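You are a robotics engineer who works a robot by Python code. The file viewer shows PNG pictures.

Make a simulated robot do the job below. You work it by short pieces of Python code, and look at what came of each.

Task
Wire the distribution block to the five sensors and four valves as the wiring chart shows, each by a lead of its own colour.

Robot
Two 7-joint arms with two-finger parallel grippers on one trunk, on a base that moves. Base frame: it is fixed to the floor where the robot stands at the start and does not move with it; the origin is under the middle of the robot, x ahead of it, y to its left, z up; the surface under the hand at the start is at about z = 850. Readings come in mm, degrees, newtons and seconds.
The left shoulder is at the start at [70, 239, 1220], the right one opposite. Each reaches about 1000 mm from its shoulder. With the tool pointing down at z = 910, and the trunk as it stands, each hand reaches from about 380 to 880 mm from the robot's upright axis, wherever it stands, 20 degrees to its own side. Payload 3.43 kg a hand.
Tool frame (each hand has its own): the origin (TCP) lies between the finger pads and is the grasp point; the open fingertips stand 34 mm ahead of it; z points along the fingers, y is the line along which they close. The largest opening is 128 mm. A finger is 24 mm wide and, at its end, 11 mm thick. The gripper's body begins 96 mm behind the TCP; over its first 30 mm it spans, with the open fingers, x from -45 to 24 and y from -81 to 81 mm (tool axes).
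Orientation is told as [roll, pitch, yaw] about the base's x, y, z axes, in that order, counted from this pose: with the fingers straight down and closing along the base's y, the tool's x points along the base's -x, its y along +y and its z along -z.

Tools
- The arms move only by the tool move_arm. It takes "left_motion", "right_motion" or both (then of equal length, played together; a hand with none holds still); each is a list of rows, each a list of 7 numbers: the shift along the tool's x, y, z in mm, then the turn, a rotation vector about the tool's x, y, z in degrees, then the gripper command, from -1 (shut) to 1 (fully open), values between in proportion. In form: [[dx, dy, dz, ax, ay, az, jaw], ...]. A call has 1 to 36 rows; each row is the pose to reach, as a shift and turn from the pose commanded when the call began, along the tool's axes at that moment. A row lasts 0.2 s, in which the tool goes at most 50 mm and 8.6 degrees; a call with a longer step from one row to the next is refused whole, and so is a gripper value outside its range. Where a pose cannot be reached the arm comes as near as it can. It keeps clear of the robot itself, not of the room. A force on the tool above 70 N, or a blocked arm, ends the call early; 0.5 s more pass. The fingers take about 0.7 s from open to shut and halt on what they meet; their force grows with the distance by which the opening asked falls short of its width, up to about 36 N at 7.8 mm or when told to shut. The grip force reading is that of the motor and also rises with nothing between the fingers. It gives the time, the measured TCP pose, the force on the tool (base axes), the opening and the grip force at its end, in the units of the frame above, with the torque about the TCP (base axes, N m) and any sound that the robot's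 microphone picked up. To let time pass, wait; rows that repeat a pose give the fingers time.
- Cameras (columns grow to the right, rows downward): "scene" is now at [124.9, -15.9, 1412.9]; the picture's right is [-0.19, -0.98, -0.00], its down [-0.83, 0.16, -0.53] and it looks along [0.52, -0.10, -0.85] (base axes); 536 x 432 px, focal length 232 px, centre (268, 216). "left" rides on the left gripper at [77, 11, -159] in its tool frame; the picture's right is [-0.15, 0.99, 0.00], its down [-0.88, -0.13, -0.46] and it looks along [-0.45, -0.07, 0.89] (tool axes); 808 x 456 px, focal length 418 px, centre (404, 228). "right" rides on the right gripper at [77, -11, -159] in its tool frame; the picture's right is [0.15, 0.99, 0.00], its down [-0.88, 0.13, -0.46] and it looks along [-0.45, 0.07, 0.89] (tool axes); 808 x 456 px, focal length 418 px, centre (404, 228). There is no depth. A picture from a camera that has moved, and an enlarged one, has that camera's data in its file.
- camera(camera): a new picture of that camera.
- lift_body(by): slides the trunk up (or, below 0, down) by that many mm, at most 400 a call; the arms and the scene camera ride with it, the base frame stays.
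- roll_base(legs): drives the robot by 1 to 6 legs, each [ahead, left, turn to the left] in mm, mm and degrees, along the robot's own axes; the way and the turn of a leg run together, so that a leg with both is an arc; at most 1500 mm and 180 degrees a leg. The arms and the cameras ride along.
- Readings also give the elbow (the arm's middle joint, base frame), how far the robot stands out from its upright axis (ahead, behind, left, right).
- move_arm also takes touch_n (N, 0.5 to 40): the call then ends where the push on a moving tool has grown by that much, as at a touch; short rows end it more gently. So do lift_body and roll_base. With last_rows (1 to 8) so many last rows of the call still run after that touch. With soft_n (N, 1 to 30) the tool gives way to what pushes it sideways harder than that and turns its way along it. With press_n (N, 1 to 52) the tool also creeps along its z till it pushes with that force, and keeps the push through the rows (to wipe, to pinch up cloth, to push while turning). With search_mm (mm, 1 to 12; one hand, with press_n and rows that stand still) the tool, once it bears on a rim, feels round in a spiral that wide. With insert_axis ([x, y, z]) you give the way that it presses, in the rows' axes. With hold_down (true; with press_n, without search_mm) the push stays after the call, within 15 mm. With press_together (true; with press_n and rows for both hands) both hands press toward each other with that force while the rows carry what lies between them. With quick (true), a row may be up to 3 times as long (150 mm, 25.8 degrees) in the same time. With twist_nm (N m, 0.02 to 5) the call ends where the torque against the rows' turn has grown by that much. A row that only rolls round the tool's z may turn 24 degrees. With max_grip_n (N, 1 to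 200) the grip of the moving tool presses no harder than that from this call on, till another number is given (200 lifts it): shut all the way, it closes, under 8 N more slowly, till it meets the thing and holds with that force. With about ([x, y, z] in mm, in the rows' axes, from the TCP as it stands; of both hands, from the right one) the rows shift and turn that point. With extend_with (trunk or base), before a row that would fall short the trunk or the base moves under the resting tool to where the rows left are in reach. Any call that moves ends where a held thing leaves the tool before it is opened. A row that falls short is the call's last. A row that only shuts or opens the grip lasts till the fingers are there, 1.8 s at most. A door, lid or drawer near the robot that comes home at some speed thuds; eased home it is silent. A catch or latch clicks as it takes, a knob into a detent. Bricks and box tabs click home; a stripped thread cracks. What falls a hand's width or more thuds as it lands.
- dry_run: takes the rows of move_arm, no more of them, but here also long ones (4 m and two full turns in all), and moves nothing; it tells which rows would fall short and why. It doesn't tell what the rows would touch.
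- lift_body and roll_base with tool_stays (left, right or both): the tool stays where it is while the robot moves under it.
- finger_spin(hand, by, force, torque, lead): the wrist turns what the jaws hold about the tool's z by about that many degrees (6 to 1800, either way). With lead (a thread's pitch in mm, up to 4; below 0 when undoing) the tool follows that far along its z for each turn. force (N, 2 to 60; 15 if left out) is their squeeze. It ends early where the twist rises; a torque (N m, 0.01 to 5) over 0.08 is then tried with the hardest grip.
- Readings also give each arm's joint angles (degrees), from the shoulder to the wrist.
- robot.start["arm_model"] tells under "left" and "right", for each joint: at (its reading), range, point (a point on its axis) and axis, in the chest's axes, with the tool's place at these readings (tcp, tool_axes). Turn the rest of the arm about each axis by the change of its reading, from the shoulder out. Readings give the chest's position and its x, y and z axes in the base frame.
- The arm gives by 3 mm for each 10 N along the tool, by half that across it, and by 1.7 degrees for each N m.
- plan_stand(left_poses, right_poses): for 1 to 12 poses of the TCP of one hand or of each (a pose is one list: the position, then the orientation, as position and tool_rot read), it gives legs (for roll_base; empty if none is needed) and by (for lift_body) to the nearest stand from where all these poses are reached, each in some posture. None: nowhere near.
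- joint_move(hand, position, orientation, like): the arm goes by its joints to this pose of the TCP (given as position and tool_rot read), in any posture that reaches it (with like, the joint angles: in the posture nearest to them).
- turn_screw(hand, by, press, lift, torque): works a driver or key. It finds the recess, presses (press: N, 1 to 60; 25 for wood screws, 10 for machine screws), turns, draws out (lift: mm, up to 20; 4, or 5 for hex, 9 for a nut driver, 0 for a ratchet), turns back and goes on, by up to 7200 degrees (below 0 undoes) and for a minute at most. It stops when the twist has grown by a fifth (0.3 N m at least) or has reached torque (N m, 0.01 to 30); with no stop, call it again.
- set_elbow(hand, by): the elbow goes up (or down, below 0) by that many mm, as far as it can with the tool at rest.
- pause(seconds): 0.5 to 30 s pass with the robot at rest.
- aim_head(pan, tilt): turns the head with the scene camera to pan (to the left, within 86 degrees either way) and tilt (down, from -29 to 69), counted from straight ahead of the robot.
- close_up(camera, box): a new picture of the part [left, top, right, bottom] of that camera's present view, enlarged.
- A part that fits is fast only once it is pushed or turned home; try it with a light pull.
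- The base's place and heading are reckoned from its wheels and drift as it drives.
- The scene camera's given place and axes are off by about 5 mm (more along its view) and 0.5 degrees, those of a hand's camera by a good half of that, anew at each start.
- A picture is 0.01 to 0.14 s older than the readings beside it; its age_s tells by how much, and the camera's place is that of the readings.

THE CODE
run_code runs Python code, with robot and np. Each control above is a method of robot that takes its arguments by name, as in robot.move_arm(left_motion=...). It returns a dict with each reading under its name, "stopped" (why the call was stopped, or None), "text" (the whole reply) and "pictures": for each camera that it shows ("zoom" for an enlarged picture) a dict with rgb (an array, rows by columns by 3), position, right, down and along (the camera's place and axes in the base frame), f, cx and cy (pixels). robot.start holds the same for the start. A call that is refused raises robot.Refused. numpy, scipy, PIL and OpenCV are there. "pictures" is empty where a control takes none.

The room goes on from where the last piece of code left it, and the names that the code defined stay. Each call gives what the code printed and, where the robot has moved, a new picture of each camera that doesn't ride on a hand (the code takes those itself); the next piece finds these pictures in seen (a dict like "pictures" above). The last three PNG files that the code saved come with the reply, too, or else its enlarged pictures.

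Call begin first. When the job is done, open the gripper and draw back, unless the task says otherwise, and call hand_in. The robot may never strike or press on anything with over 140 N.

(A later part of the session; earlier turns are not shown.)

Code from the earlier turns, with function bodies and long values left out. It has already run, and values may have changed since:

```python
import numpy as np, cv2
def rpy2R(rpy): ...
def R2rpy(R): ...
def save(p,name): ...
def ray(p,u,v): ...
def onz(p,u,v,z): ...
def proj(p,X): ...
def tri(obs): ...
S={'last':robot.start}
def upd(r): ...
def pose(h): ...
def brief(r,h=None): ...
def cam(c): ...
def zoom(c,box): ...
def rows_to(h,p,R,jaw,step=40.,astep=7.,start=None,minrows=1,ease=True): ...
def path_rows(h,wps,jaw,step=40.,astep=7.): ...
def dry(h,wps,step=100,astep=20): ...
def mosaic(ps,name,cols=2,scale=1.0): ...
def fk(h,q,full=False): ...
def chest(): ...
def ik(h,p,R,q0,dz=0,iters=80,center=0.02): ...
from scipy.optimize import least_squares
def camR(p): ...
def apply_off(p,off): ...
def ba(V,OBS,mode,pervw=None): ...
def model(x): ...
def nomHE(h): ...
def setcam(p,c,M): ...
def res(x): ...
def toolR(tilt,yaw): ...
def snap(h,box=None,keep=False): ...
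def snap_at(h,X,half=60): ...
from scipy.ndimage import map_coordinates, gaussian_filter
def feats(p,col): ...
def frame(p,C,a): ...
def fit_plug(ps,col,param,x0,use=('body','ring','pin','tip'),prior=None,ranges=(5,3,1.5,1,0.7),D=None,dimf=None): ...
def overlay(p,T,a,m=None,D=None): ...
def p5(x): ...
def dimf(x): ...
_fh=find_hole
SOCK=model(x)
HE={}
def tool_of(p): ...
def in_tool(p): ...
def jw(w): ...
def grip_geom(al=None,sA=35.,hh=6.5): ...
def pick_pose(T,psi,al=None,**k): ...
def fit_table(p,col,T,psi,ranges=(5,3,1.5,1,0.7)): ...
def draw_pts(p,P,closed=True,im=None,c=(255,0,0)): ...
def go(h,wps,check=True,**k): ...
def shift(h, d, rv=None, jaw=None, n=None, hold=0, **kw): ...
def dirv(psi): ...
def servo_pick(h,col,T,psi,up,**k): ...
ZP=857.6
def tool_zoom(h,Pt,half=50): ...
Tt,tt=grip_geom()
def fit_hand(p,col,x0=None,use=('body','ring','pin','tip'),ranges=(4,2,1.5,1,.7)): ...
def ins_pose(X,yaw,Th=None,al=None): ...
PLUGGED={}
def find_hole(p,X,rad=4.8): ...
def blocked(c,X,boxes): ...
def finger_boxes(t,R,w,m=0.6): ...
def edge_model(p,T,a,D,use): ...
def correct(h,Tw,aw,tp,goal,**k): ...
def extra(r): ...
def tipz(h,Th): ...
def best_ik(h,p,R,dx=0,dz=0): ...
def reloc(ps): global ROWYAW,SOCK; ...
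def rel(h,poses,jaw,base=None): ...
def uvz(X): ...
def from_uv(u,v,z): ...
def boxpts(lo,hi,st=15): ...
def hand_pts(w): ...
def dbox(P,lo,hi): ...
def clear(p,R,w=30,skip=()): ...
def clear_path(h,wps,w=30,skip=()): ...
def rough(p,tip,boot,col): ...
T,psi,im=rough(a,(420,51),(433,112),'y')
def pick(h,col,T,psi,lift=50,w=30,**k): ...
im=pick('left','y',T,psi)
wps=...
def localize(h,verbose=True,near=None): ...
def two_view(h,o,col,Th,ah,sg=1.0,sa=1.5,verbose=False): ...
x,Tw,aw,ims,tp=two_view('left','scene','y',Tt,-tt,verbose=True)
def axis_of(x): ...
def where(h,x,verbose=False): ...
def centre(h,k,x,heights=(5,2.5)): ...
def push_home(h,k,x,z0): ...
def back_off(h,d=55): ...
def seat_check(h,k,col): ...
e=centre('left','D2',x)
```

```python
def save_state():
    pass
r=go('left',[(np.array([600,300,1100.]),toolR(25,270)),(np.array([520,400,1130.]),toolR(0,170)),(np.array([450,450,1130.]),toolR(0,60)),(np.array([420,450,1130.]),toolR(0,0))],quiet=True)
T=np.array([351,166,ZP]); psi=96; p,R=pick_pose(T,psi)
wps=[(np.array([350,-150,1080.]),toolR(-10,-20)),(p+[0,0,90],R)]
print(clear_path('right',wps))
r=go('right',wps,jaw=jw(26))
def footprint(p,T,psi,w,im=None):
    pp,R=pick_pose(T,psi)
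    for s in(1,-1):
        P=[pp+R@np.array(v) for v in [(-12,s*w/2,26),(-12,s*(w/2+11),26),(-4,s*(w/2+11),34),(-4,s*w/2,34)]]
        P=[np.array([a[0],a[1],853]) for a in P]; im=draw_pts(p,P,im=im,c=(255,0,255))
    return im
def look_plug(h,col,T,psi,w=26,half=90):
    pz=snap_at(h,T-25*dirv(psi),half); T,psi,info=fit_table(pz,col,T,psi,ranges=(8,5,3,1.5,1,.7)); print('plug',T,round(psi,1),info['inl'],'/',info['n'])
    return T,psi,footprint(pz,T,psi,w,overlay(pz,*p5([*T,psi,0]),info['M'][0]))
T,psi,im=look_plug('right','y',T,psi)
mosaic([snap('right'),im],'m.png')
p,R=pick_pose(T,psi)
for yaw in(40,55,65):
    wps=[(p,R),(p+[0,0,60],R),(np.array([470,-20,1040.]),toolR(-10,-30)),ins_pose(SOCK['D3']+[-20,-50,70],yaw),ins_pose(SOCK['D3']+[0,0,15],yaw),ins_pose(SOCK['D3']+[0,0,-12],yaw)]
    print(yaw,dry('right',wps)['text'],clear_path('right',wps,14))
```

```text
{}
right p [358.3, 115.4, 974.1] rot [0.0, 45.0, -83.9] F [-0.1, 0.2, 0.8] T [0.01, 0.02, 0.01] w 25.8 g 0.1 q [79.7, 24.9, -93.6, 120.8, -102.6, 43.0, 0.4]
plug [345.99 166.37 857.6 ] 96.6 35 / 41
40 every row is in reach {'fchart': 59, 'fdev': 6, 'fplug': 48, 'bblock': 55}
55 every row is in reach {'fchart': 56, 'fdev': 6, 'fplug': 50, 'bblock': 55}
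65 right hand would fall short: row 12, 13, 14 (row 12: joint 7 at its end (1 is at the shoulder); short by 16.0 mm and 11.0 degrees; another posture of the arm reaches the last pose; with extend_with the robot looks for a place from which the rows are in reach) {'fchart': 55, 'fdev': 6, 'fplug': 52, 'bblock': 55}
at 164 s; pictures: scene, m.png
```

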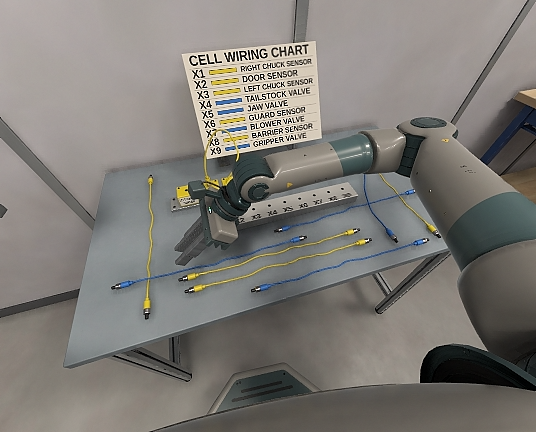

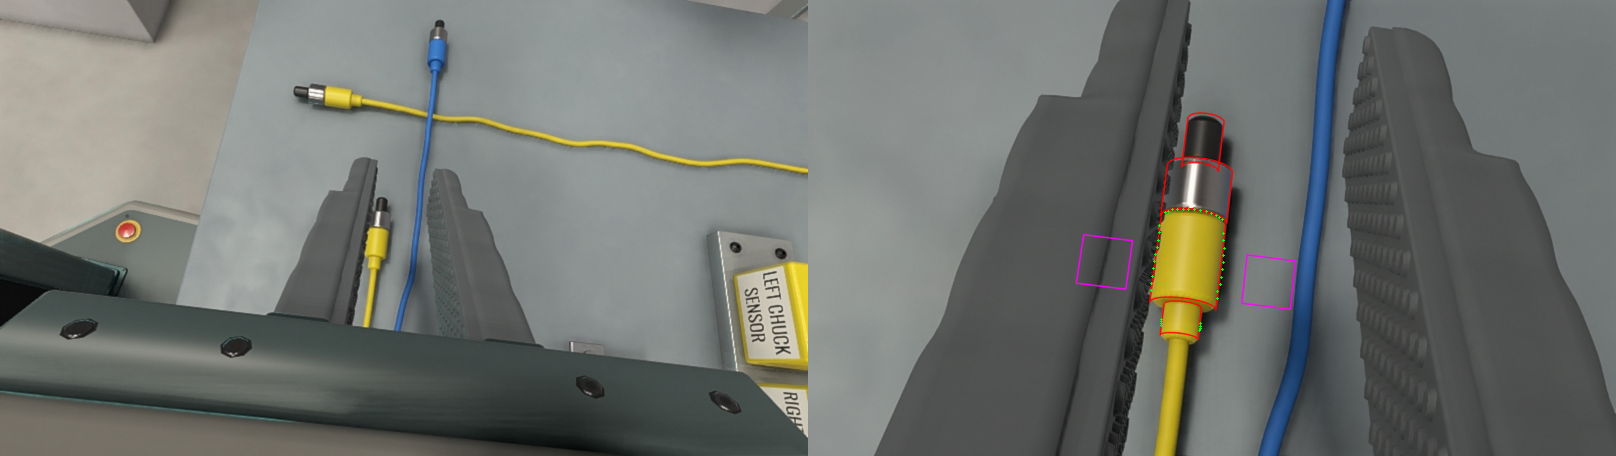

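```python
im=pick('right','y',T,psi,w=22,lift=70)
wps=[(np.array([450,-10,1030.]),toolR(-10,-30)),ins_pose(SOCK['D3']+[-30,-50,60],50),ins_pose(SOCK['D3']+[0,0,15],50)]
r=go('right',wps,step=20,astep=6)
try: go('left',[(np.array([450,300,1100.]),toolR(20,-45))],jaw=1.0,quiet=True)
except RuntimeError as e: print(e)
mosaic([im,snap('right'),snap('left'),zoom('scene',[170,110,400,290])],'m.png')
```

```text
plug [344.83 168.59 857.6 ] 96.9 39 / 41 move [ -1.43   1.19 -24.9 ] [-0.06 -0.14  0.64]
plug [345.55 168.2  857.6 ] 96.0 32 / 41 move [-0.22 -0.61 -5.5 ] [ 0.17  0.26 -1.26]
touch True corner z 849.6 [0.5, 0.1, 0.7]
grip 13.1 36.4 [0.0, 0.1, -1.0]
lifted 13.1 [1.0, -0.6, -0.8]
right p [629.5, -22.1, 973.1] rot [0.2, -45.2, 49.7] F [-0.9, 0.0, -0.5] T [0.02, -0.02, 0.02] w 13.1 g 36.3 q [87.5, 32.7, -100.7, 99.4, -115.5, 36.4, -150.0]
at 183 s; pictures: scene, m.png
```

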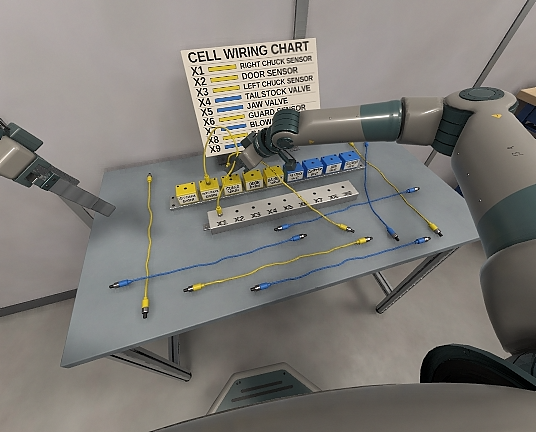

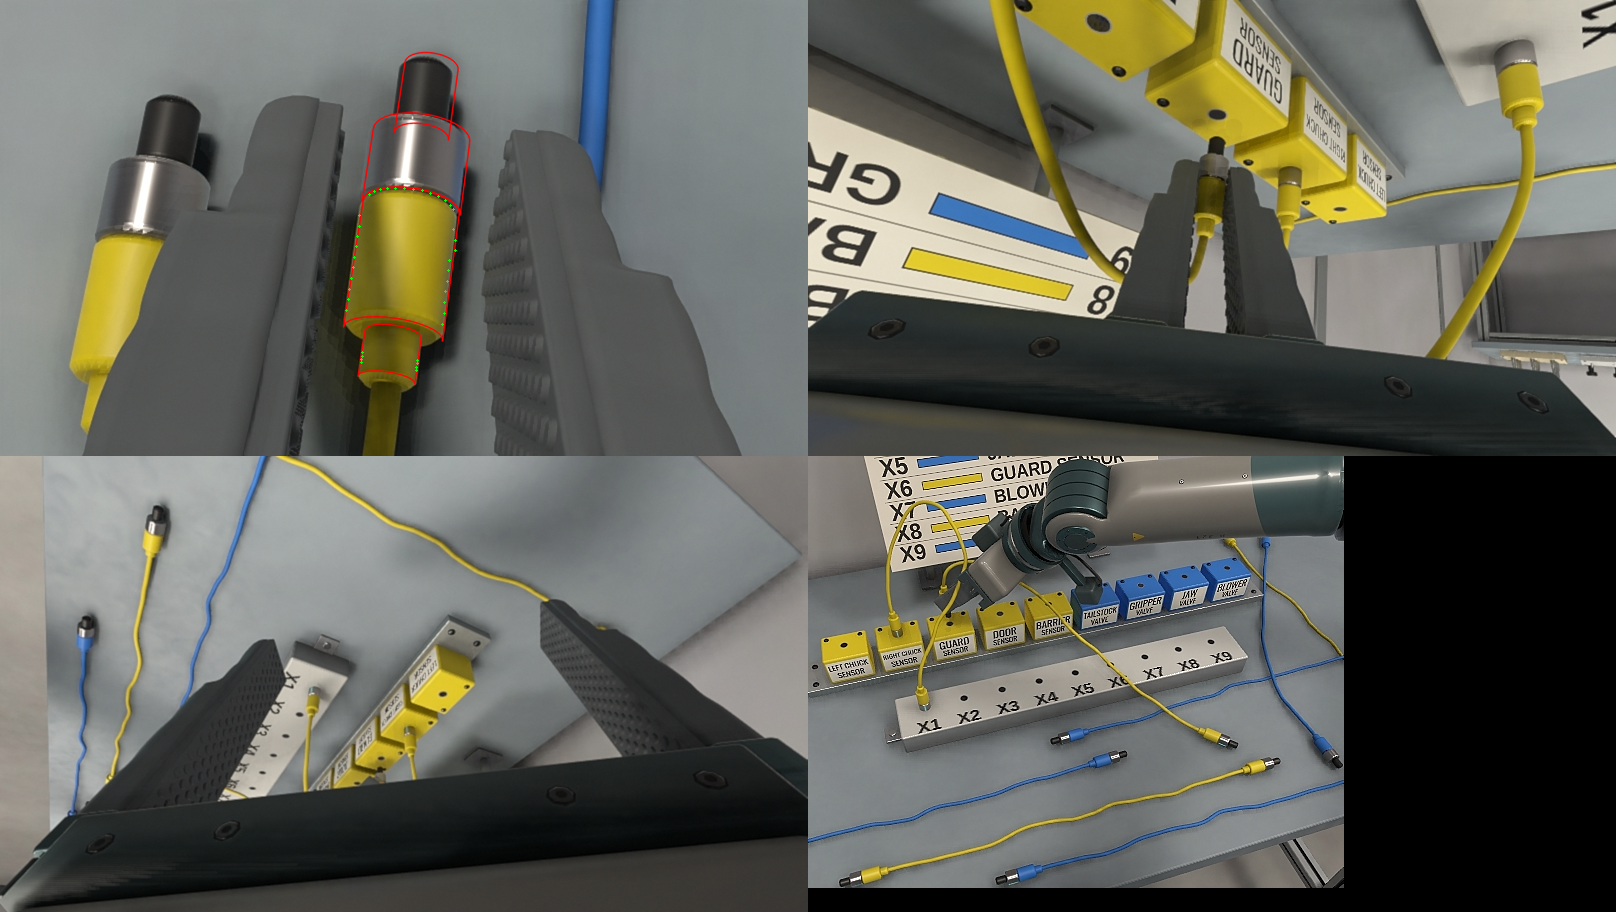

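```python
def watch_pose(h,X,az,el,dist):
    # camera at dist from X, seen from azimuth az / elevation el; X a little above the picture's middle
    d=-np.array([np.cos(np.radians(el))*np.cos(np.radians(az)),np.cos(np.radians(el))*np.sin(np.radians(az)),np.sin(np.radians(el))])
    R=toolR(90-el-27+5,az+180); c=np.array(X)-d*dist; return c-R@HE[h][0],R
wp=watch_pose('left',SOCK['D3']+[0,0,20],135,32,450); print(wp[0],clear_path('left',[wp],128))
go('left',[wp],jaw=1.0,quiet=True); shift('left',[0,0,0],hold=1)
x,Tw,aw,ims,tp=two_view('right','left','y',Tt,-tt,verbose=True); print(Tw-SOCK['D3'])
mosaic(ims,'m.png')
```

```text
[ 479.7   151.16 1080.67] {}
loc right ['D3', 'D4'] [ 0.64  0.13 -0.03 -0.01  0.03  0.01] rms 0.01
loc left ['D1', 'X2', 'X3', 'D3', 'X4', 'D4'] [ 0.22  0.46  0.42 -0.04  0.09  0.02] rms 0.05
in hand [17.74  0.47 53.57 44.31  0.82] G [-7.3  -0.03 29.12] 65 / 70 0.07 world [645.35  -2.92 922.4 ] [ 1.1 -0.2]
[-1.88 -0.54 14.96]
at 185 s; pictures: scene, m.png
```

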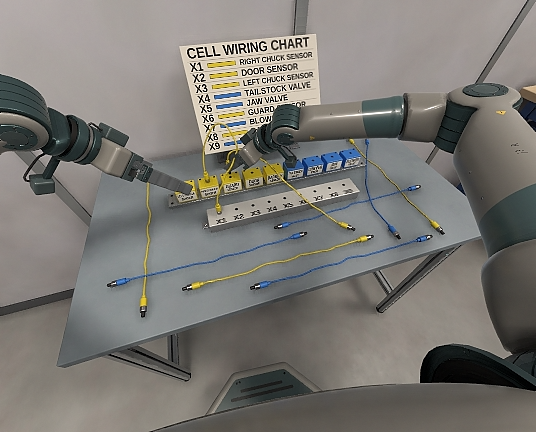

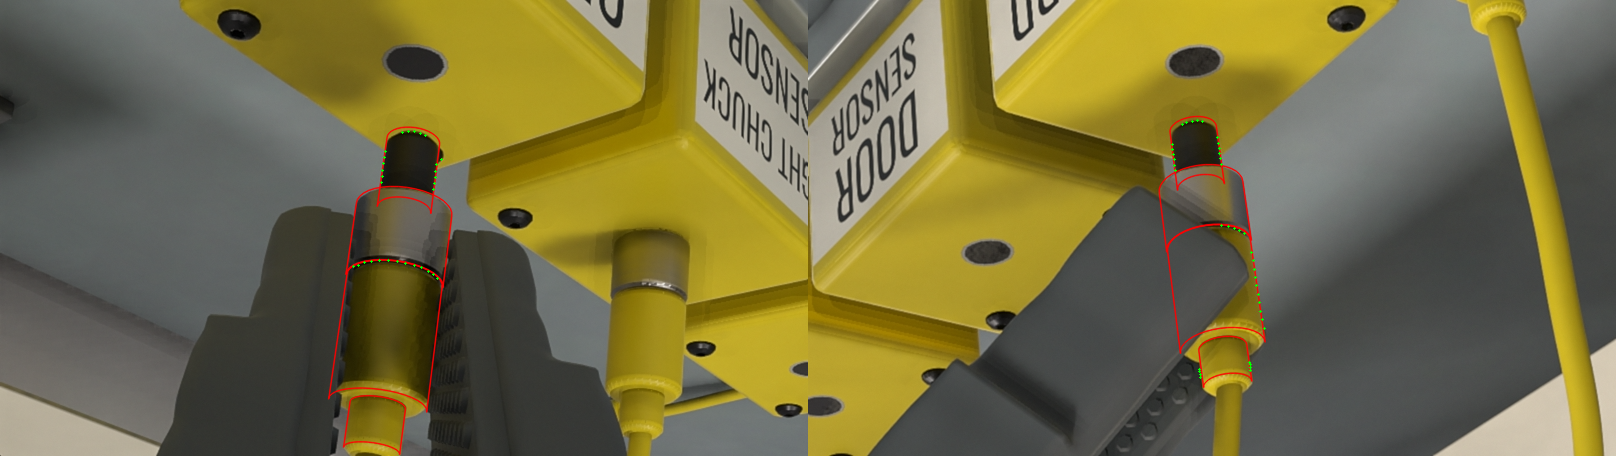

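```python
def centre(h,k,x,z=8.5):
    Tw,aw,tp=where(h,x); correct(h,Tw,aw,tp,SOCK[k]+[0,0,z],n=2,hold=1)
    for i in range(4):
        Tw,aw,tp=where(h,x); e=Tw-SOCK[k]; print('off',e,np.round(np.degrees(aw[:2]),1),'holes',S['nloc_'+h])
        if np.hypot(*e[:2])<0.5 or i==3: break
        shift(h,[-e[0]*.8,-e[1]*.8,0],hold=1)
    return e
e=centre('right','D3',x)
push_home('right','D3',x,e[2]); back_off('right')
mosaic([seat_check('right','D3','y'),snap('right'),snap('left'),zoom('scene',[170,110,400,290])],'m.png')
```

```text
off [1.27 0.88 8.5 ] [0.1 0. ] holes 3
off [ 0.11 -0.03  8.62] [0.  0.1] holes 3
fed [-0.02  0.07 -2.1 ] [0.2, 0.0, 1.9] None None
  push [ 1.04  0.69 -4.57] [-0.46, -0.11, 3.02] 
  push [ 0.46  0.42 -6.04] [-1.83, 0.36, 3.9] 
  push [ 0.44  0.37 -6.71] [-0.88, -0.34, 5.72] 
  push [ 0.24  0.2  -7.07] [-2.27, 0.34, 7.26] 
  push [ 0.07  0.11 -7.55] [-1.51, -0.21, 9.2] 
  push [  0.1    0.23 -10.86] [-1.21, -0.93, 10.28] snap
  push [  0.09   0.16 -12.28] [-0.77, 0.03, 9.24] 
  push [  0.12   0.21 -12.35] [-0.96, -0.74, 11.86] 
  push [  0.1    0.16 -12.32] [-0.93, -1.16, 15.13] 
pull [-0.65, 1.7, -4.9] depth [  0.01   0.13 -12.2 ] 
backed [0.2, -0.5, 0.3]
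at 203 s; pictures: scene, m.png
```

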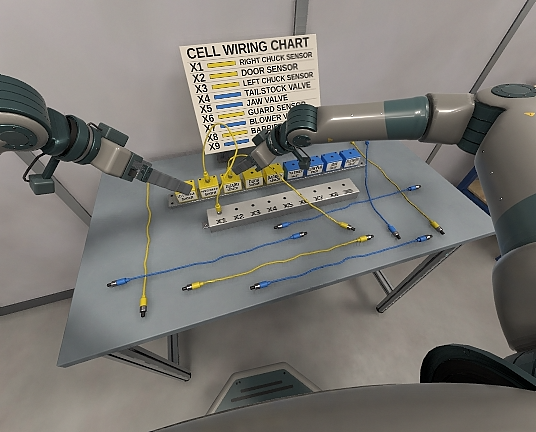

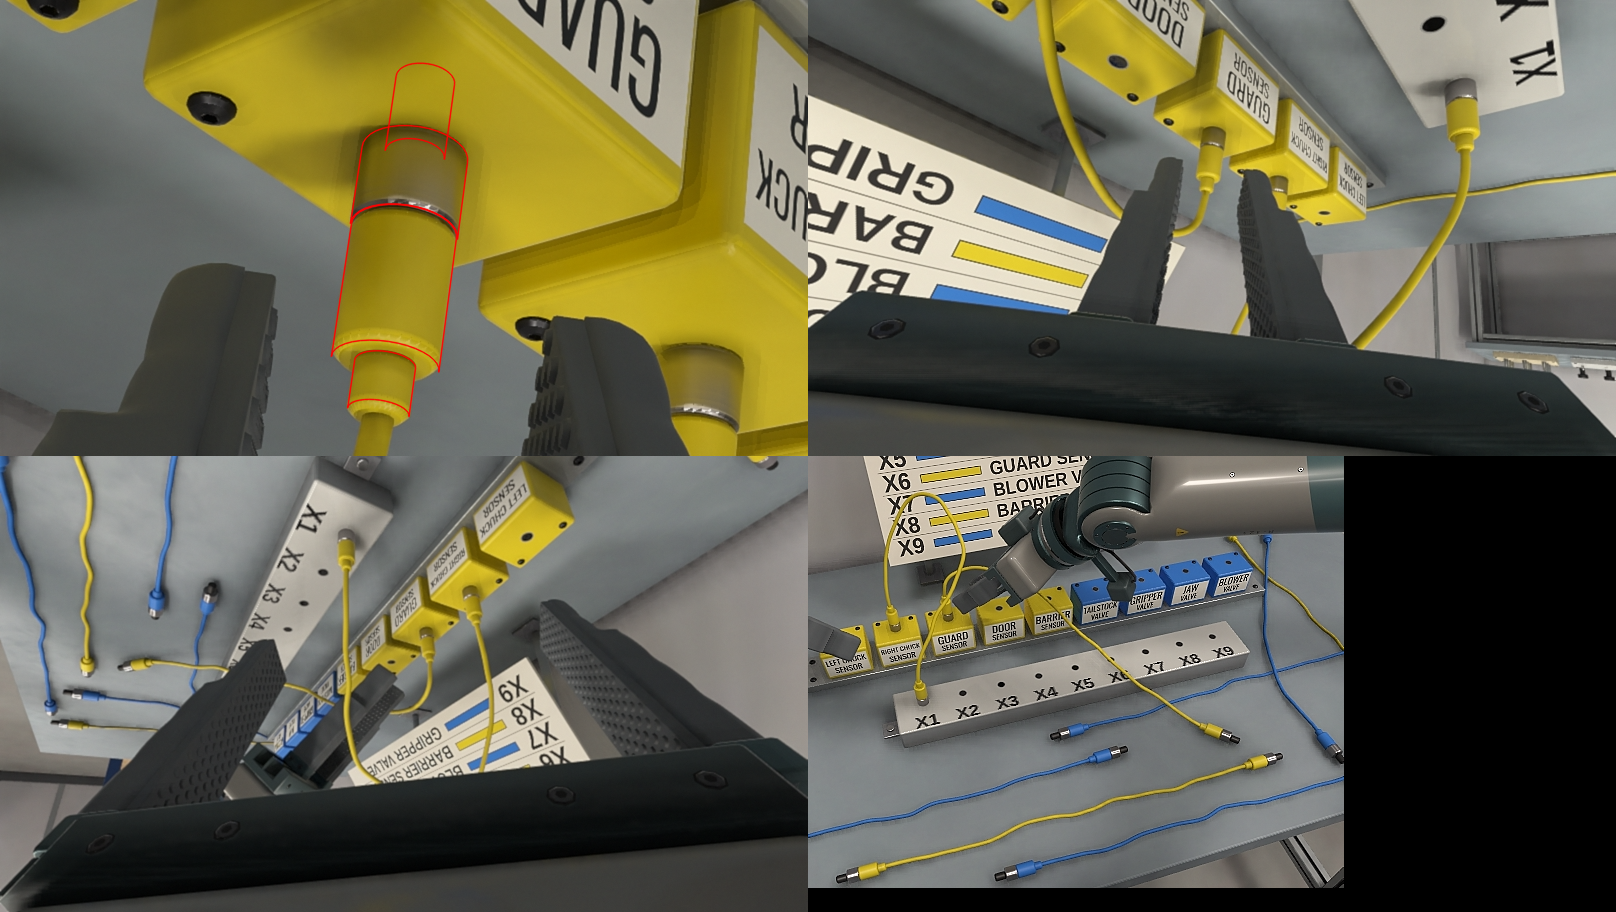

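```python
back_off('right',70)
go('right',[(np.array([500,-200,1130.]),toolR(15,35))],quiet=True)
go('left',[(np.array([430,330,1130.]),toolR(10,-20))],quiet=True)
def scene(box=None):
    return apply_off(snap('scene',box),S['sceneoff'])
def plugs_in(p,col):
    # coloured blobs thick enough to be a plug body
    F=feats(p,col)[0]>0.7; dt=cv2.distanceTransform(F.astype(np.uint8),cv2.DIST_L2,5); out=[]
    n,lab,st,ce=cv2.connectedComponentsWithStats((dt>0).astype(np.uint8))
    return F
z=scene([170,110,400,290]); save(z,'m.png')
T=onz(z,432,285,ZP); B=onz(z,398,272,ZP); psi=np.degrees(np.arctan2(*(T-B)[1::-1])); print(T,psi)
p,R=pick_pose(T,psi)
for yaw in(20,45):
    wps=[(p+[0,0,90],R),(p,R),(p+[0,0,60],R),(np.array([470,-270,1020.]),toolR(0,45)),ins_pose(SOCK['X6']+[0,0,50],yaw),ins_pose(SOCK['X6']+[0,0,-12],yaw)]
    print(yaw,dry('right',wps)['text'],clear_path('right',wps,14))
for yaw in(-20,0):
    wps=[(p+[0,0,90],R),(p,R),(p+[0,0,60],R),(np.array([470,-270,1020.]),toolR(0,20)),ins_pose(SOCK['X6']+[0,0,50],yaw),ins_pose(SOCK['X6']+[0,0,-12],yaw)]
    print(yaw,dry('left',wps)['text'],clear_path('left',wps,14))
```

```text
backed [-0.2, 0.9, -0.5] 
[ 399.4  -344.77  857.6 ] -129.01439828345298
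20 every row is in reach {'fblock': 6, 'bblock': 37}
45 every row is in reach {'fblock': 6, 'bblock': 37}
-20 left hand would fall short: row 7, 8, 9, 10, 11, 12, 13, 14, 15, 16 (row 7: the arm would meet the other arm; short by 72.0 mm and 9.0 degrees; another posture of the arm reaches the last pose; with extend_with the robot looks for a place from which the rows are in reach) {'fblock': 6, 'bblock': 37}
0 left hand would fall short: row 7, 8, 9, 10, 11, 12, 13, 14, 15, 16 (row 7: the arm would meet the other arm; short by 72.0 mm and 9.0 degrees; another posture of the arm reaches the last pose; with extend_with the robot looks for a place from which the rows are in reach) {'fblock': 6, 'bblock': 37}
at 208 s; pictures: scene, m.png
```

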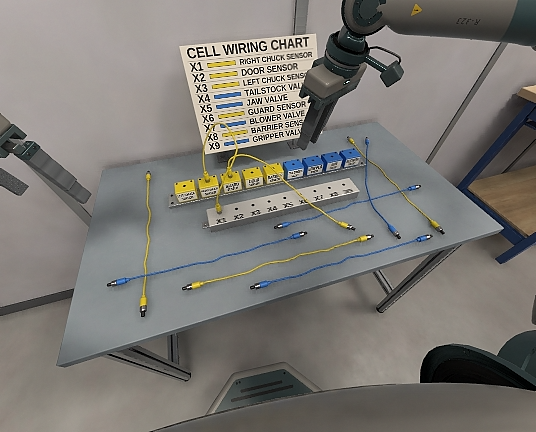

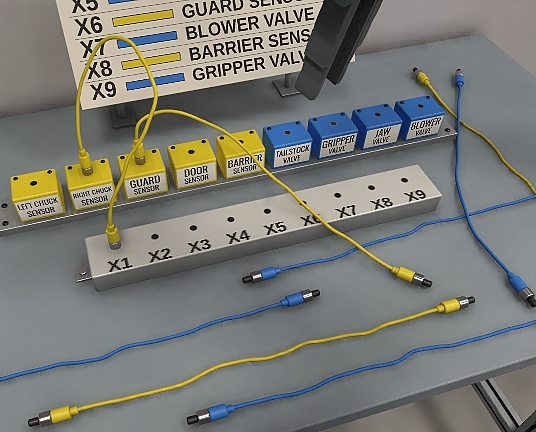

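```python
def free_fit(ps,col,T,psi,el=0):
    x,info=fit_plug(ps,col,p5,[*T,psi,el],use=('body','ring','boot'),ranges=(6,4,2,1.5,1,.7),prior=lambda x:[(x[2]-ZP)/3,x[4]/10])
    T,a=p5(x); print('free fit',x,'body z',round((T+34*a)[2],1),info['inl'],'/',info['n'])
    return x,[overlay(p,T,a,m) for p,m in zip(ps,info['M'])]
go('right',[(np.array([400,-330,1060.]),toolR(10,45))],quiet=True,jaw=1.0); shift('right',[0,0,0],hold=1)
pf,oh=localize('right'); z1=apply_off(snap_at('right',T-25*dirv(psi),60),oh)
go('right',[(np.array([400,-330,1040.]),toolR(-10,-30))],quiet=True); shift('right',[0,0,0],hold=1)
pf2,oh=localize('right'); z2=apply_off(snap_at('right',T-25*dirv(psi),60),oh)
xx,ims=free_fit([z1,z2],'y',T,psi)
mosaic([pf,pf2]+ims,'m.png')
```

```text
loc right ['X3', 'X4', 'X5', 'X6', 'X7', 'X8', 'D9'] [ 1.08  0.14 -1.31  0.    0.03 -0.1 ] rms 0.03
loc right ['X3', 'X4', 'D4', 'X5', 'X7', 'X8'] [-1.19  0.15  0.11 -0.09 -0.02 -0.03] rms 0.05
free fit [ 400.04 -344.8   856.18 -129.82   -1.01] body z 856.8 82 / 82
at 214 s; pictures: scene, m.png
```

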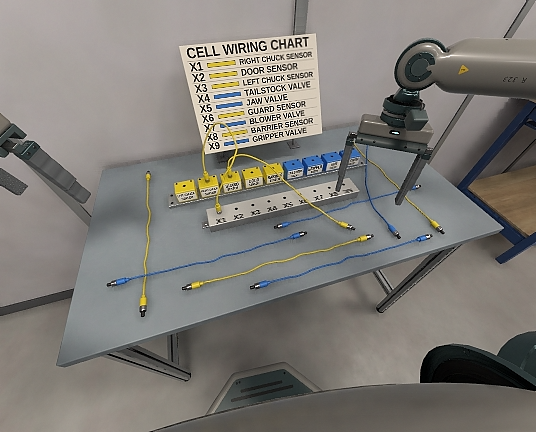

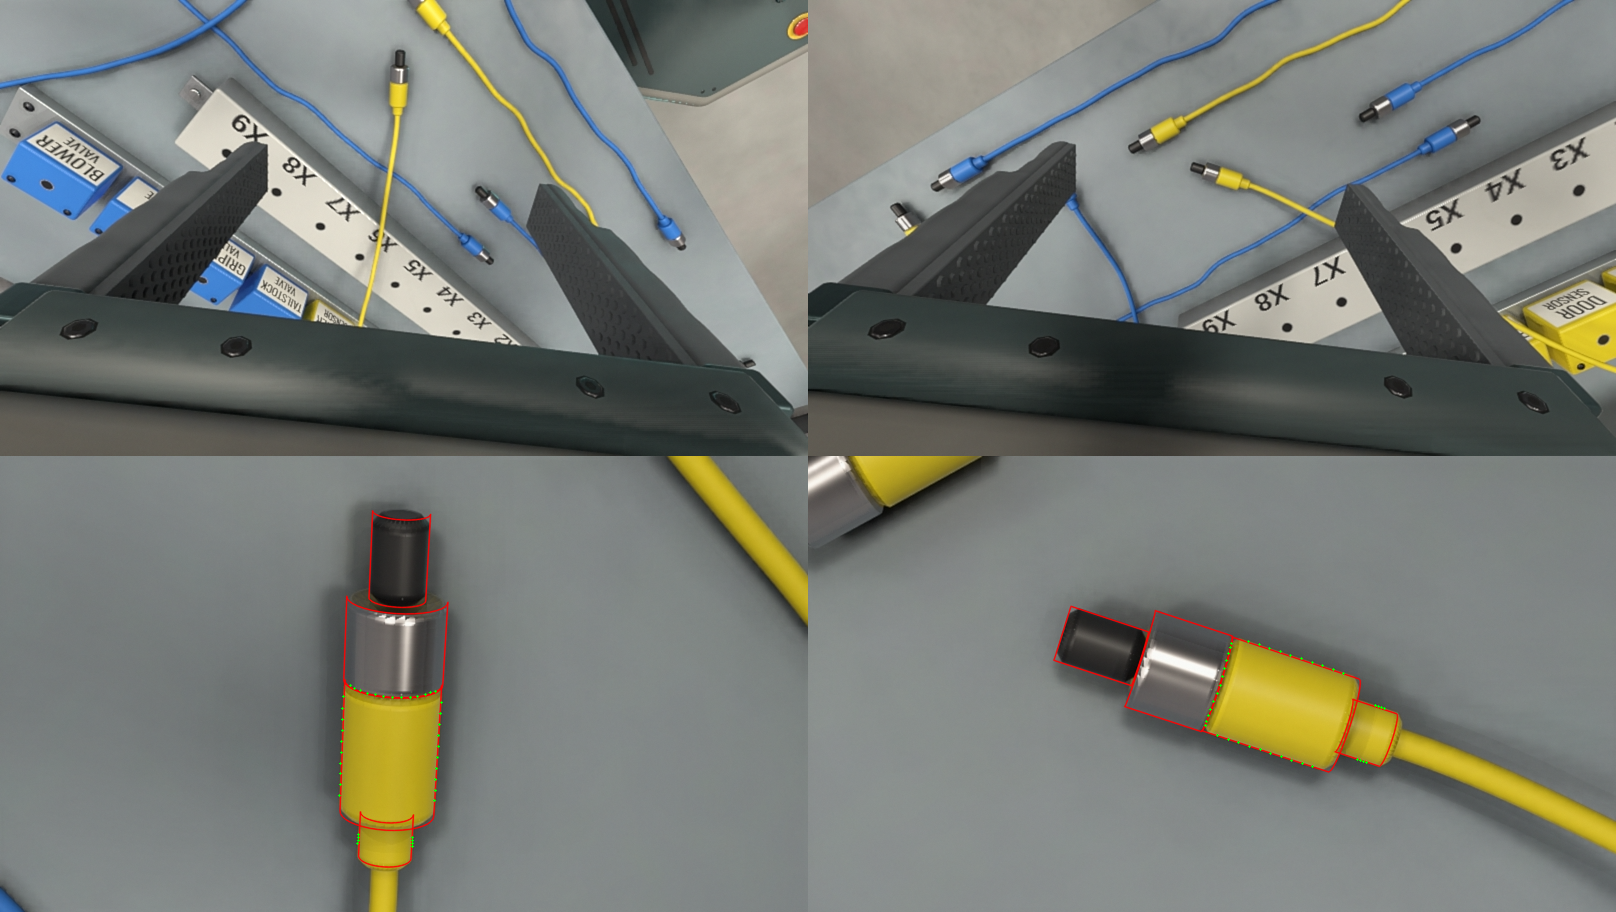

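```python
ZP=857.2
T=np.array([*xx[:2],ZP]); psi=xx[3]; p,R=pick_pose(T,psi)
go('right',[(np.array([410,-330,1040.]),toolR(-20,30)),(p+[0,0,90],R)],jaw=jw(28),quiet=True)
im=pick('right','y',T,psi,w=28,lift=70)
wps=[(np.array([470,-280,1010.]),toolR(0,45)),ins_pose(SOCK['X6']+[-10,-10,55],35),ins_pose(SOCK['X6']+[0,0,15],35)]
r=go('right',wps,step=20,astep=6)
wp=watch_pose('left',SOCK['X6']+[0,0,20],125,35,480); print(wp[0],clear_path('left',[wp],128))
go('left',[wp],jaw=1.0,quiet=True); shift('left',[0,0,0],hold=1)
x,Tw,aw,ims,tp=two_view('right','left','y',Tt,-tt,verbose=True); print(Tw-SOCK['X6'])
mosaic(ims+[snap('right'),snap('left')],'m.png')
```

```text
plug [ 399.62 -344.21  857.2 ] -130.1 41 / 41 move [ -2.06   0.92 -23.72] [-0.35  0.   -0.22]
plug [ 399.92 -344.43  857.2 ] -131.6 33 / 41 move [-0.06 -0.44 -5.66] [ 0.31 -0.14 -1.74]
touch True corner z 851.0 [1.0, -0.6, 0.1]
grip 13.4 36.3 [0.0, -1.1, -0.1]
lifted 13.0 [-1.0, 0.5, 0.5]
right p [528.0, -232.9, 948.9] rot [0.0, -45.2, 35.0] F [-0.3, 0.0, -0.1] T [0.02, -0.01, -0.01] w 13.0 g 35.6 q [87.6, 62.6, -103.6, 124.2, -131.2, 40.3, -134.8]
[ 400.53  -21.07 1084.45] {}
loc right ['X3', 'X4', 'X5', 'X6', 'X7'] [ 0.55 -0.04 -0.87 -0.    0.07  0.02] rms 0.05
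loc left ['X2', 'X3', 'X4', 'D4', 'X5', 'X6'] [-0.05 -0.23 -0.46  0.03  0.04 -0.01] rms 0.03
in hand [17.11  0.1  54.22 44.85  0.08] G [-7.71  0.05 29.54] 61 / 62 0.07 world [ 550.08 -217.88  897.16] [-0.  -0.1]
[ 1.92 -3.21 14.82]
at 235 s; pictures: scene, m.png
```

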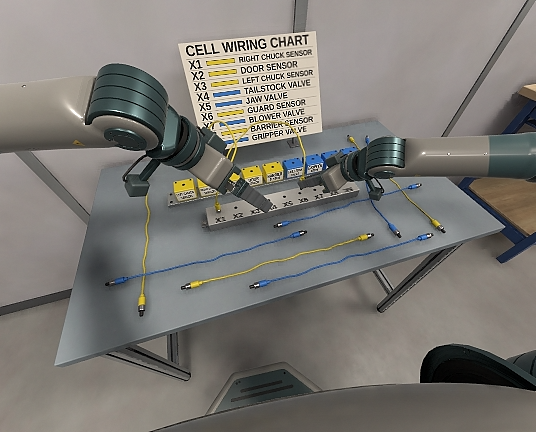

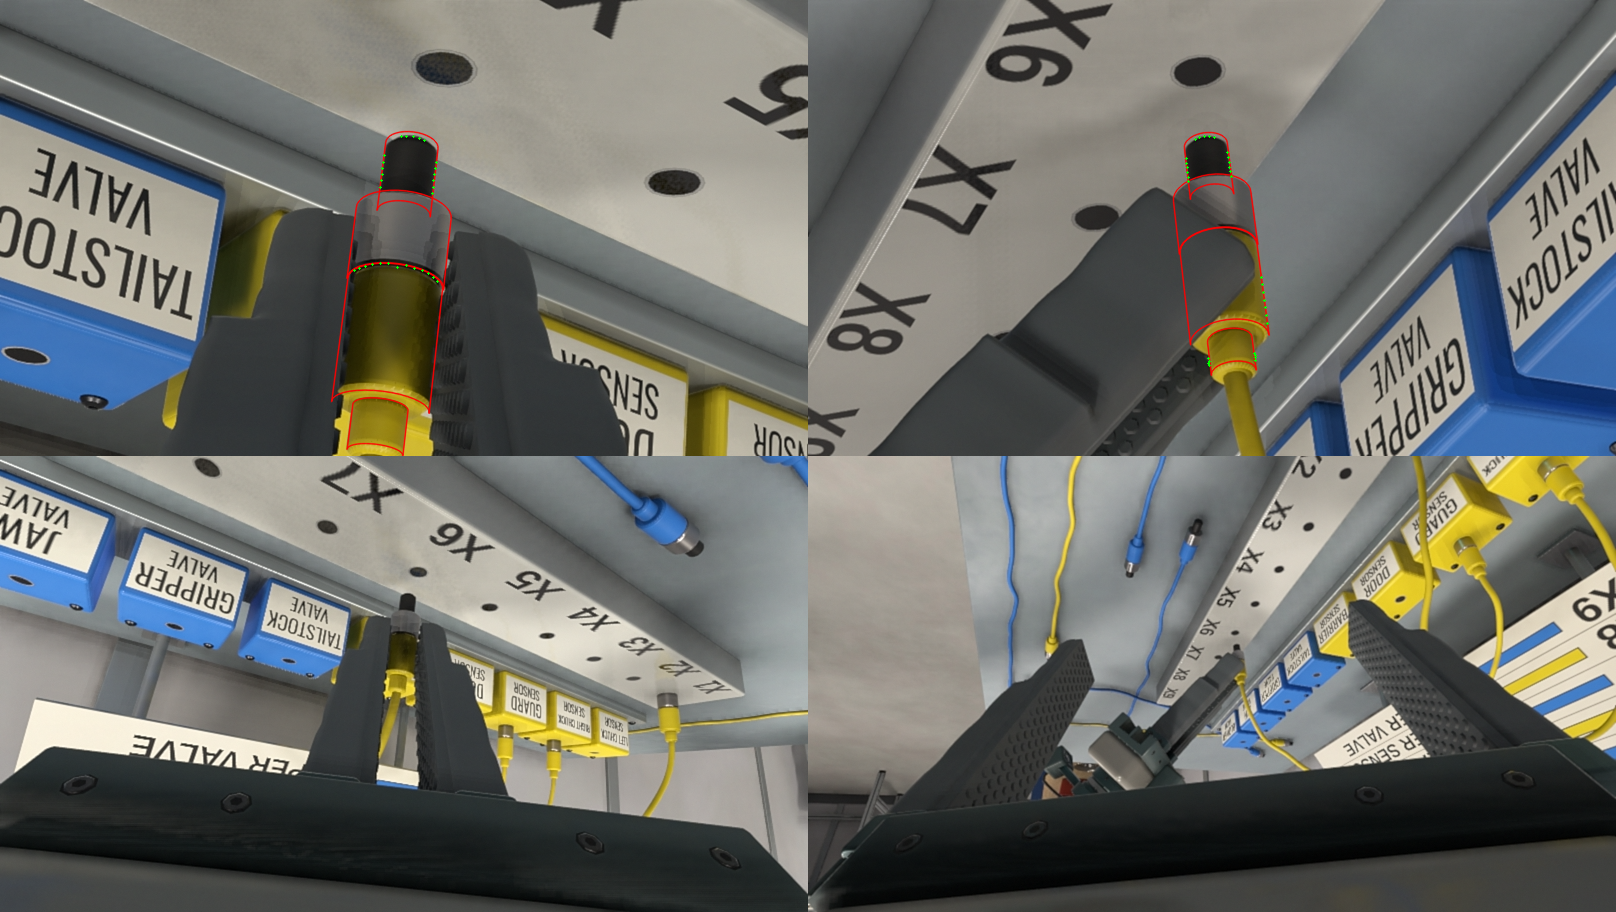

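```python
e=centre('right','X6',x)
push_home('right','X6',x,e[2]); back_off('right')
a=seat_check('right','X6','y'); back_off('right',40)
go('left',[(np.array([380,330,1130.]),toolR(10,-20))],quiet=True)
go('right',[(np.array([380,-300,1100.]),toolR(10,10))],quiet=True)
mosaic([a,scene([170,110,400,290])],'m.png')
```

```text
off [ 0.17 -0.28  8.36] [-0.1 -0.1] holes 7
fed [ 0.02 -0.01 -2.15] [1.0, -0.4, 0.7] None None
  push [ 0.02 -0.   -3.93] [1.57, -0.37, 3.36] 
  push [-0.03 -0.04 -5.64] [2.08, -0.97, 3.41] 
  push [-0.02 -0.01 -6.37] [1.58, -1.12, 5.95] 
  push [-0.03 -0.02 -7.14] [0.96, -1.68, 8.41] 
  push [ 0.12  0.01 -7.95] [-0.34, -1.78, 10.8] 
  push [ -0.    -0.01 -10.79] [1.06, -2.33, 9.82] snap
  push [  0.07   0.01 -12.2 ] [-0.07, -1.8, 9.59] 
  push [  0.07   0.02 -12.22] [0.75, -2.87, 14.12] 
pull [1.26, -0.06, -4.39] depth [ -0.08  -0.03 -12.18] 
backed [-0.9, 0.1, 0.4] 
backed [-0.4, -0.6, 0.6]
at 257 s; pictures: scene, m.png
```

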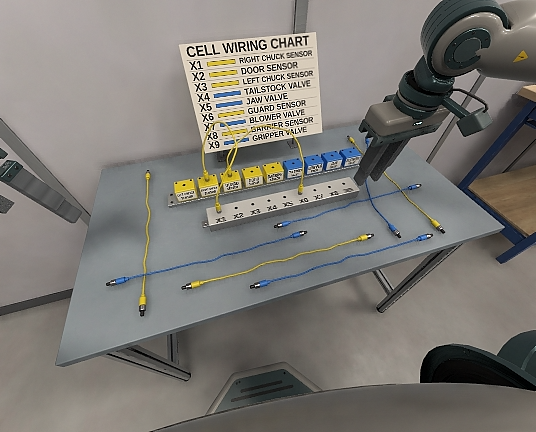

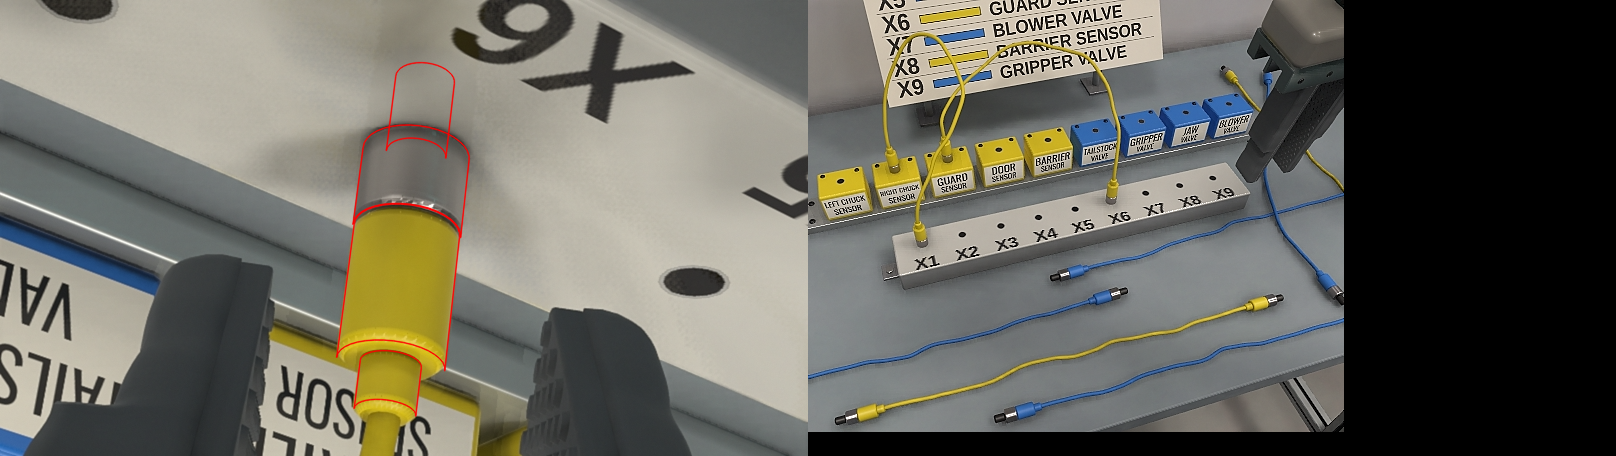

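```python
from scipy.interpolate import CubicSpline
LC=440.
ARCH={}
def arch_curve(a,b,C,n=45):
    A=SOCK[a]+[0,0,39]; B=SOCK[b]+[0,0,39]; P=np.vstack([A,C.reshape(-1,3),B]); s=np.linspace(0,LC,len(P))
    return CubicSpline(s,P,bc_type=((1,[0,0,1]),(1,[0,0,-1])))(np.linspace(0,LC,n))
def arch_init(a,b,m=6):
    A=SOCK[a]+[0,0,39]; B=SOCK[b]+[0,0,39]; f=np.arange(1,m+1)/(m+1); d=np.linalg.norm((A-B)[:2]); H=np.sqrt(max(LC**2-d**2,1))*0.43
    return (A+(B-A)*((1-np.cos(np.pi*f))/2)[:,None]+np.outer(np.sin(np.pi*f)*H,[0,0,1])).ravel()
def cable_dt(p,col):
    key='_dt'+col
    if key not in p:
        F=feats(p,col)[0]; m=(F>0.75).astype(np.uint8)
        thick=cv2.morphologyEx(m,cv2.MORPH_OPEN,np.ones((13,13) if p['hand']!='scene' else (6,6),np.uint8))
        p[key]=cv2.distanceTransform(1-m,cv2.DIST_L2,5)+1.5*gaussian_filter(thick.astype(float),1)
    return p[key]
def fit_arch(a,b,col,ps,C0=None):
    C0=arch_init(a,b) if C0 is None else C0
    def res(C,sc):
        X=arch_curve(a,b,C); e=[(np.linalg.norm(np.diff(X,axis=0),axis=1)-LC/44)/0.7,(np.diff(X,2,axis=0)/1.2).ravel()]
        for p in ps:
            uv=proj(p,X); D=cable_dt(p,col); H,W=D.shape
            vis=(uv[:,0]>0)&(uv[:,0]<W)&(uv[:,1]>0)&(uv[:,1]<(H if p['hand']=='scene' else 300))
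            d=map_coordinates(D,[uv[:,1]-.5,uv[:,0]-.5],order=1,mode='nearest')*((X-p['position'])@p['along'])/p['f']
            e.append(np.where(vis,np.sqrt(np.log1p((d/sc)**2))*np.sqrt(sc/2),0.5))
        return np.concatenate(e)
    best=None
    for du in([(0,0),(40,0),(-40,0),(0,40),(0,-40)]):
        C=C0.reshape(-1,3)+np.outer(np.sin(np.pi*np.arange(1,7)/7),[du[0],du[1],0]); C=C.ravel()
        for sc in(20,8,4): s=least_squares(res,C,args=(sc,),diff_step=None,x_scale=5,max_nfev=40); C=s.x
        if best is None or s.cost<best[0]: best=(s.cost,C)
    ARCH[(a,b)]=(col,best[1]); print(a,b,'cost',round(best[0],1)); print(np.round(uvz(best[1].reshape(-1,3))).astype(int).tolist())
def show_arches(ps):
    out=[]
    for p in ps:
        im=p['rgb'].copy()
        for (a,b),(col,C) in ARCH.items(): im=draw_pts(p,arch_curve(a,b,C),False,im,(255,0,0))
        out.append(im)
    return out
def survey():
    X=from_uv(-50,-0,1000)
    wl=watch_pose('left',X+[0,60,0],140,28,560); wr=watch_pose('right',X,-125,28,560)
    go('left',[wl],jaw=1.0,quiet=True); go('right',[wr],jaw=1.0,quiet=True)
    return [snap('left'),snap('right'),scene([170,90,400,270])]
ps=survey()
fit_arch('X1','D2','y',ps); fit_arch('X6','D3','y',ps)
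mosaic(show_arches(ps),'m.png')
```

```text
Traceback (most recent call last):
  File "code44", line 46, in <module>
    ps=survey()
  File "code44", line 44, in survey
    go('left',[wl],jaw=1.0,quiet=True); go('right',[wr],jaw=1.0,quiet=True)
    ~~^^^^^^^^^^^^^^^^^^^^^^^^^^^^^^^^
  File "code20", line 6, in go
    if 'every row is in reach' not in t: raise RuntimeError(t)
                                         ^^^^^^^^^^^^^^^^^^^^^
RuntimeError: left hand would fall short: row 4 (row 4: joint 4 at its end (1 is at the shoulder); short by 37.0 mm and 5.0 degrees; the last pose is in reach with the trunk moved by -50.0 mm; with extend_with the robot looks for a place from which the rows are in reach)
at 257 s; pictures: scene
```

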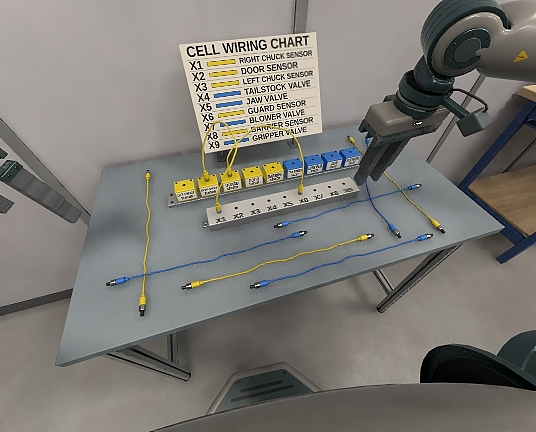

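```python
def reach(h,wps):
    t=dry(h,wps,step=60,astep=12)['text'] if len(path_rows(h,wps,0,60,12))<=36 else dry(h,wps,step=120,astep=25)['text']
    return 'every row is in reach' in t
def watch(h,X,opts):
    for az,el,d in opts:
        wp=watch_pose(h,X,az,el,d)
        if reach(h,[wp]) and min(clear_path(h,[wp],128).values(),default=99)>25:
            go(h,[wp],jaw=1.0,quiet=True); shift(h,[0,0,0],hold=1); print('watch',h,az,el,d,wp[0]); return True
    print('no watch pose for',h); return False
def survey(v=60):
    X=from_uv(-50,v,1000)
    watch('left',X,[(130,28,540),(120,28,540),(115,25,520),(120,35,520)])
    watch('right',X,[(-125,28,540),(-115,28,540),(-115,35,540),(-135,35,500)])
    return [snap('left'),snap('right'),scene([170,90,400,270])]
ps=survey()
fit_arch('X1','D2','y',ps); fit_arch('X6','D3','y',ps)
mosaic(show_arches(ps),'m.png')
```

```text
watch left 130 28 540 [ 396.19  140.82 1179.28]
watch right -135 35 500 [ 414.27 -274.66 1195.74]
X1 D2 cost 45.2
[[-114, 186, 978], [-96, 147, 1023], [-63, 126, 1070], [-10, 144, 1095], [20, 184, 1063], [10, 212, 1007]]
X6 D3 cost 67.6
[[-100, -60, 978], [-51, -60, 1017], [4, -35, 1036], [42, 14, 1037], [45, 72, 1018], [20, 123, 995]]
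at 263 s; pictures: scene, m.png
```

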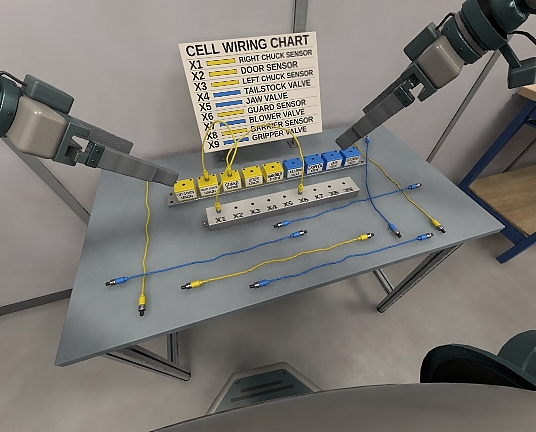

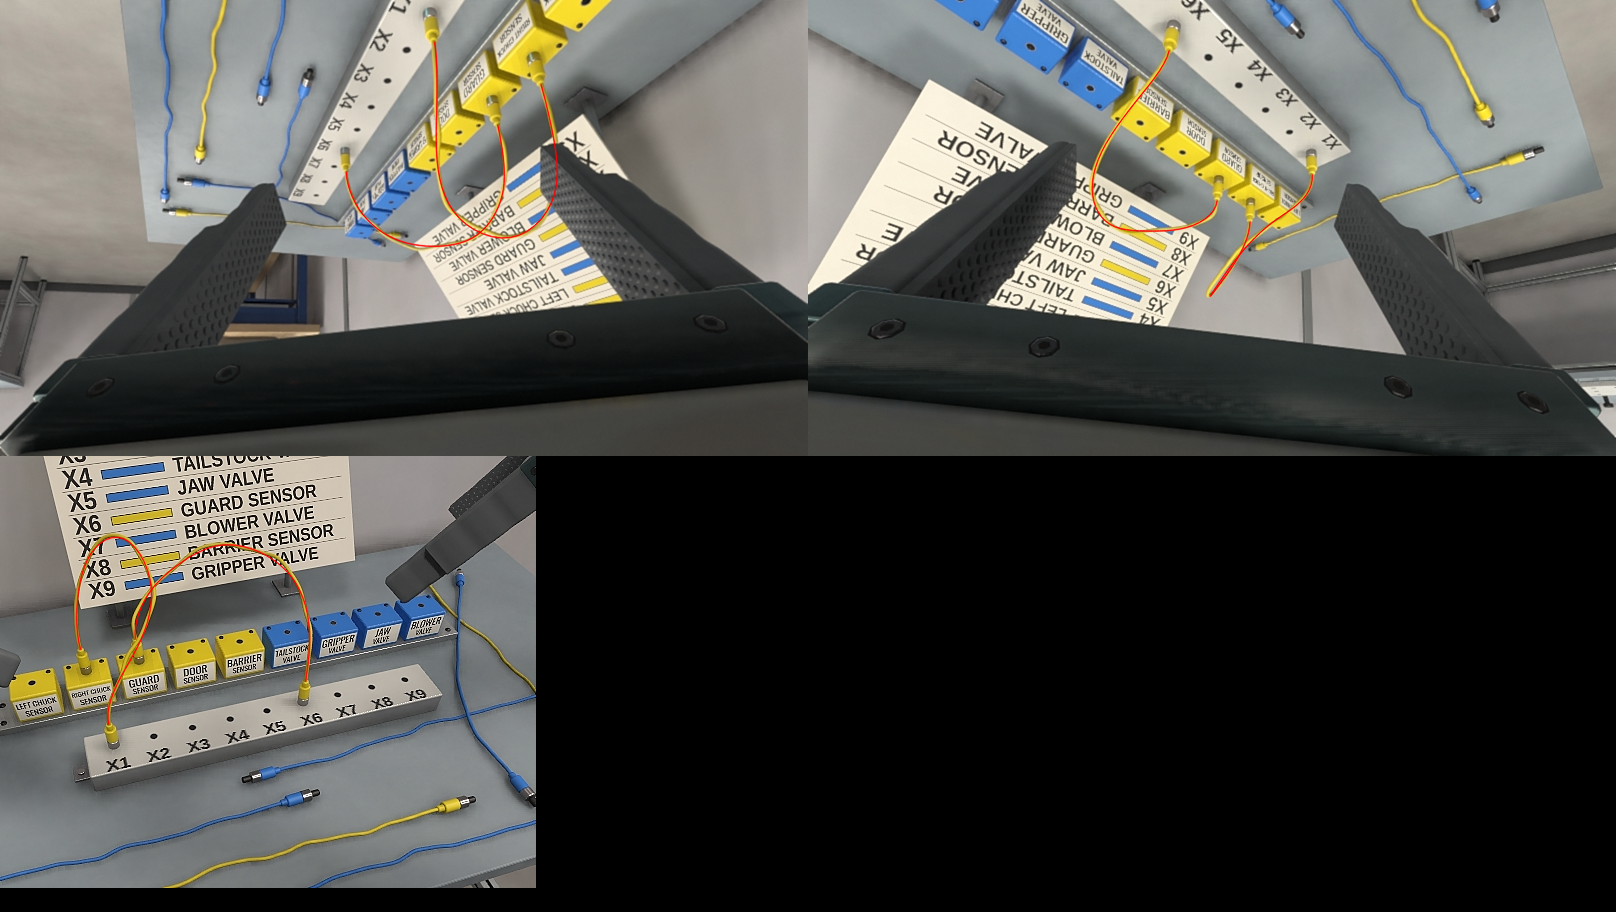

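```python
_clear=clear
def clear(p,R,w=30,skip=()):
    out=_clear(p,R,w,skip)
    for (a,b),(col,C) in ARCH.items():
        Q=(arch_curve(a,b,C)-p)@R
        out['f'+a]=dbox(Q,[-12,-w/2-17,-96],[12,w/2+17,34]).min()
        out['b'+a]=min(dbox(Q,[-45,-81,-160],[24,81,-96]).min(),dbox(Q,[45,-38,-210],[112,38,-145]).min(),dbox(Q,[-52,-52,-290],[52,52,-160]).min())
    return out
def yaw_table(k,yaws,z=-12):
    for yaw in yaws:
        c=clear(*ins_pose(SOCK[k]+[0,0,z],yaw),28); print(k,yaw,{a:int(v) for a,v in c.items() if v<40 and a not in('fdev','fblock')})
yaw_table('D5',[-30,-20,-10,0,10]); yaw_table('D4',[10,20,30,40])
go('left',[(np.array([380,380,1150.]),toolR(10,-20))],quiet=True)
T=np.array([309,152,ZP]); psi=96; p,R=pick_pose(T,psi)
wps=[(np.array([340,-150,1130.]),toolR(0,-10)),(p+[0,0,90],R)]
print(clear_path('right',wps))
r=go('right',wps,jaw=jw(30))
T,psi,im=look_plug('right','y',T,psi,30)
mosaic([snap('right'),im],'m.png')
```

```text
D5 -30 {'bX1': -4}
D5 -20 {'bX1': 0}
D5 -10 {'bX1': 21, 'bX6': 35}
D5 0 {'bX1': 37, 'fX6': 39, 'bX6': 25}
D5 10 {'fX6': 25, 'bX6': 17}
D4 10 {'fplug': 38, 'bX1': -10}
D4 20 {'bX1': -1, 'bX6': 31}
D4 30 {'bX1': 12, 'bX6': 15}
D4 40 {'bX1': 29, 'bX6': 0}
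{}
right p [312.6, 100.9, 972.8] rot [0.6, 45.2, -83.6] F [0.7, 0.6, -0.2] T [0.0, 0.01, -0.05] w 29.7 g 0.0 q [91.2, 24.8, -105.5, 130.2, -113.0, 34.0, 18.6]
plug [311.69 149.45 857.2 ] 94.9 32 / 41
at 271 s; pictures: scene, m.png
```

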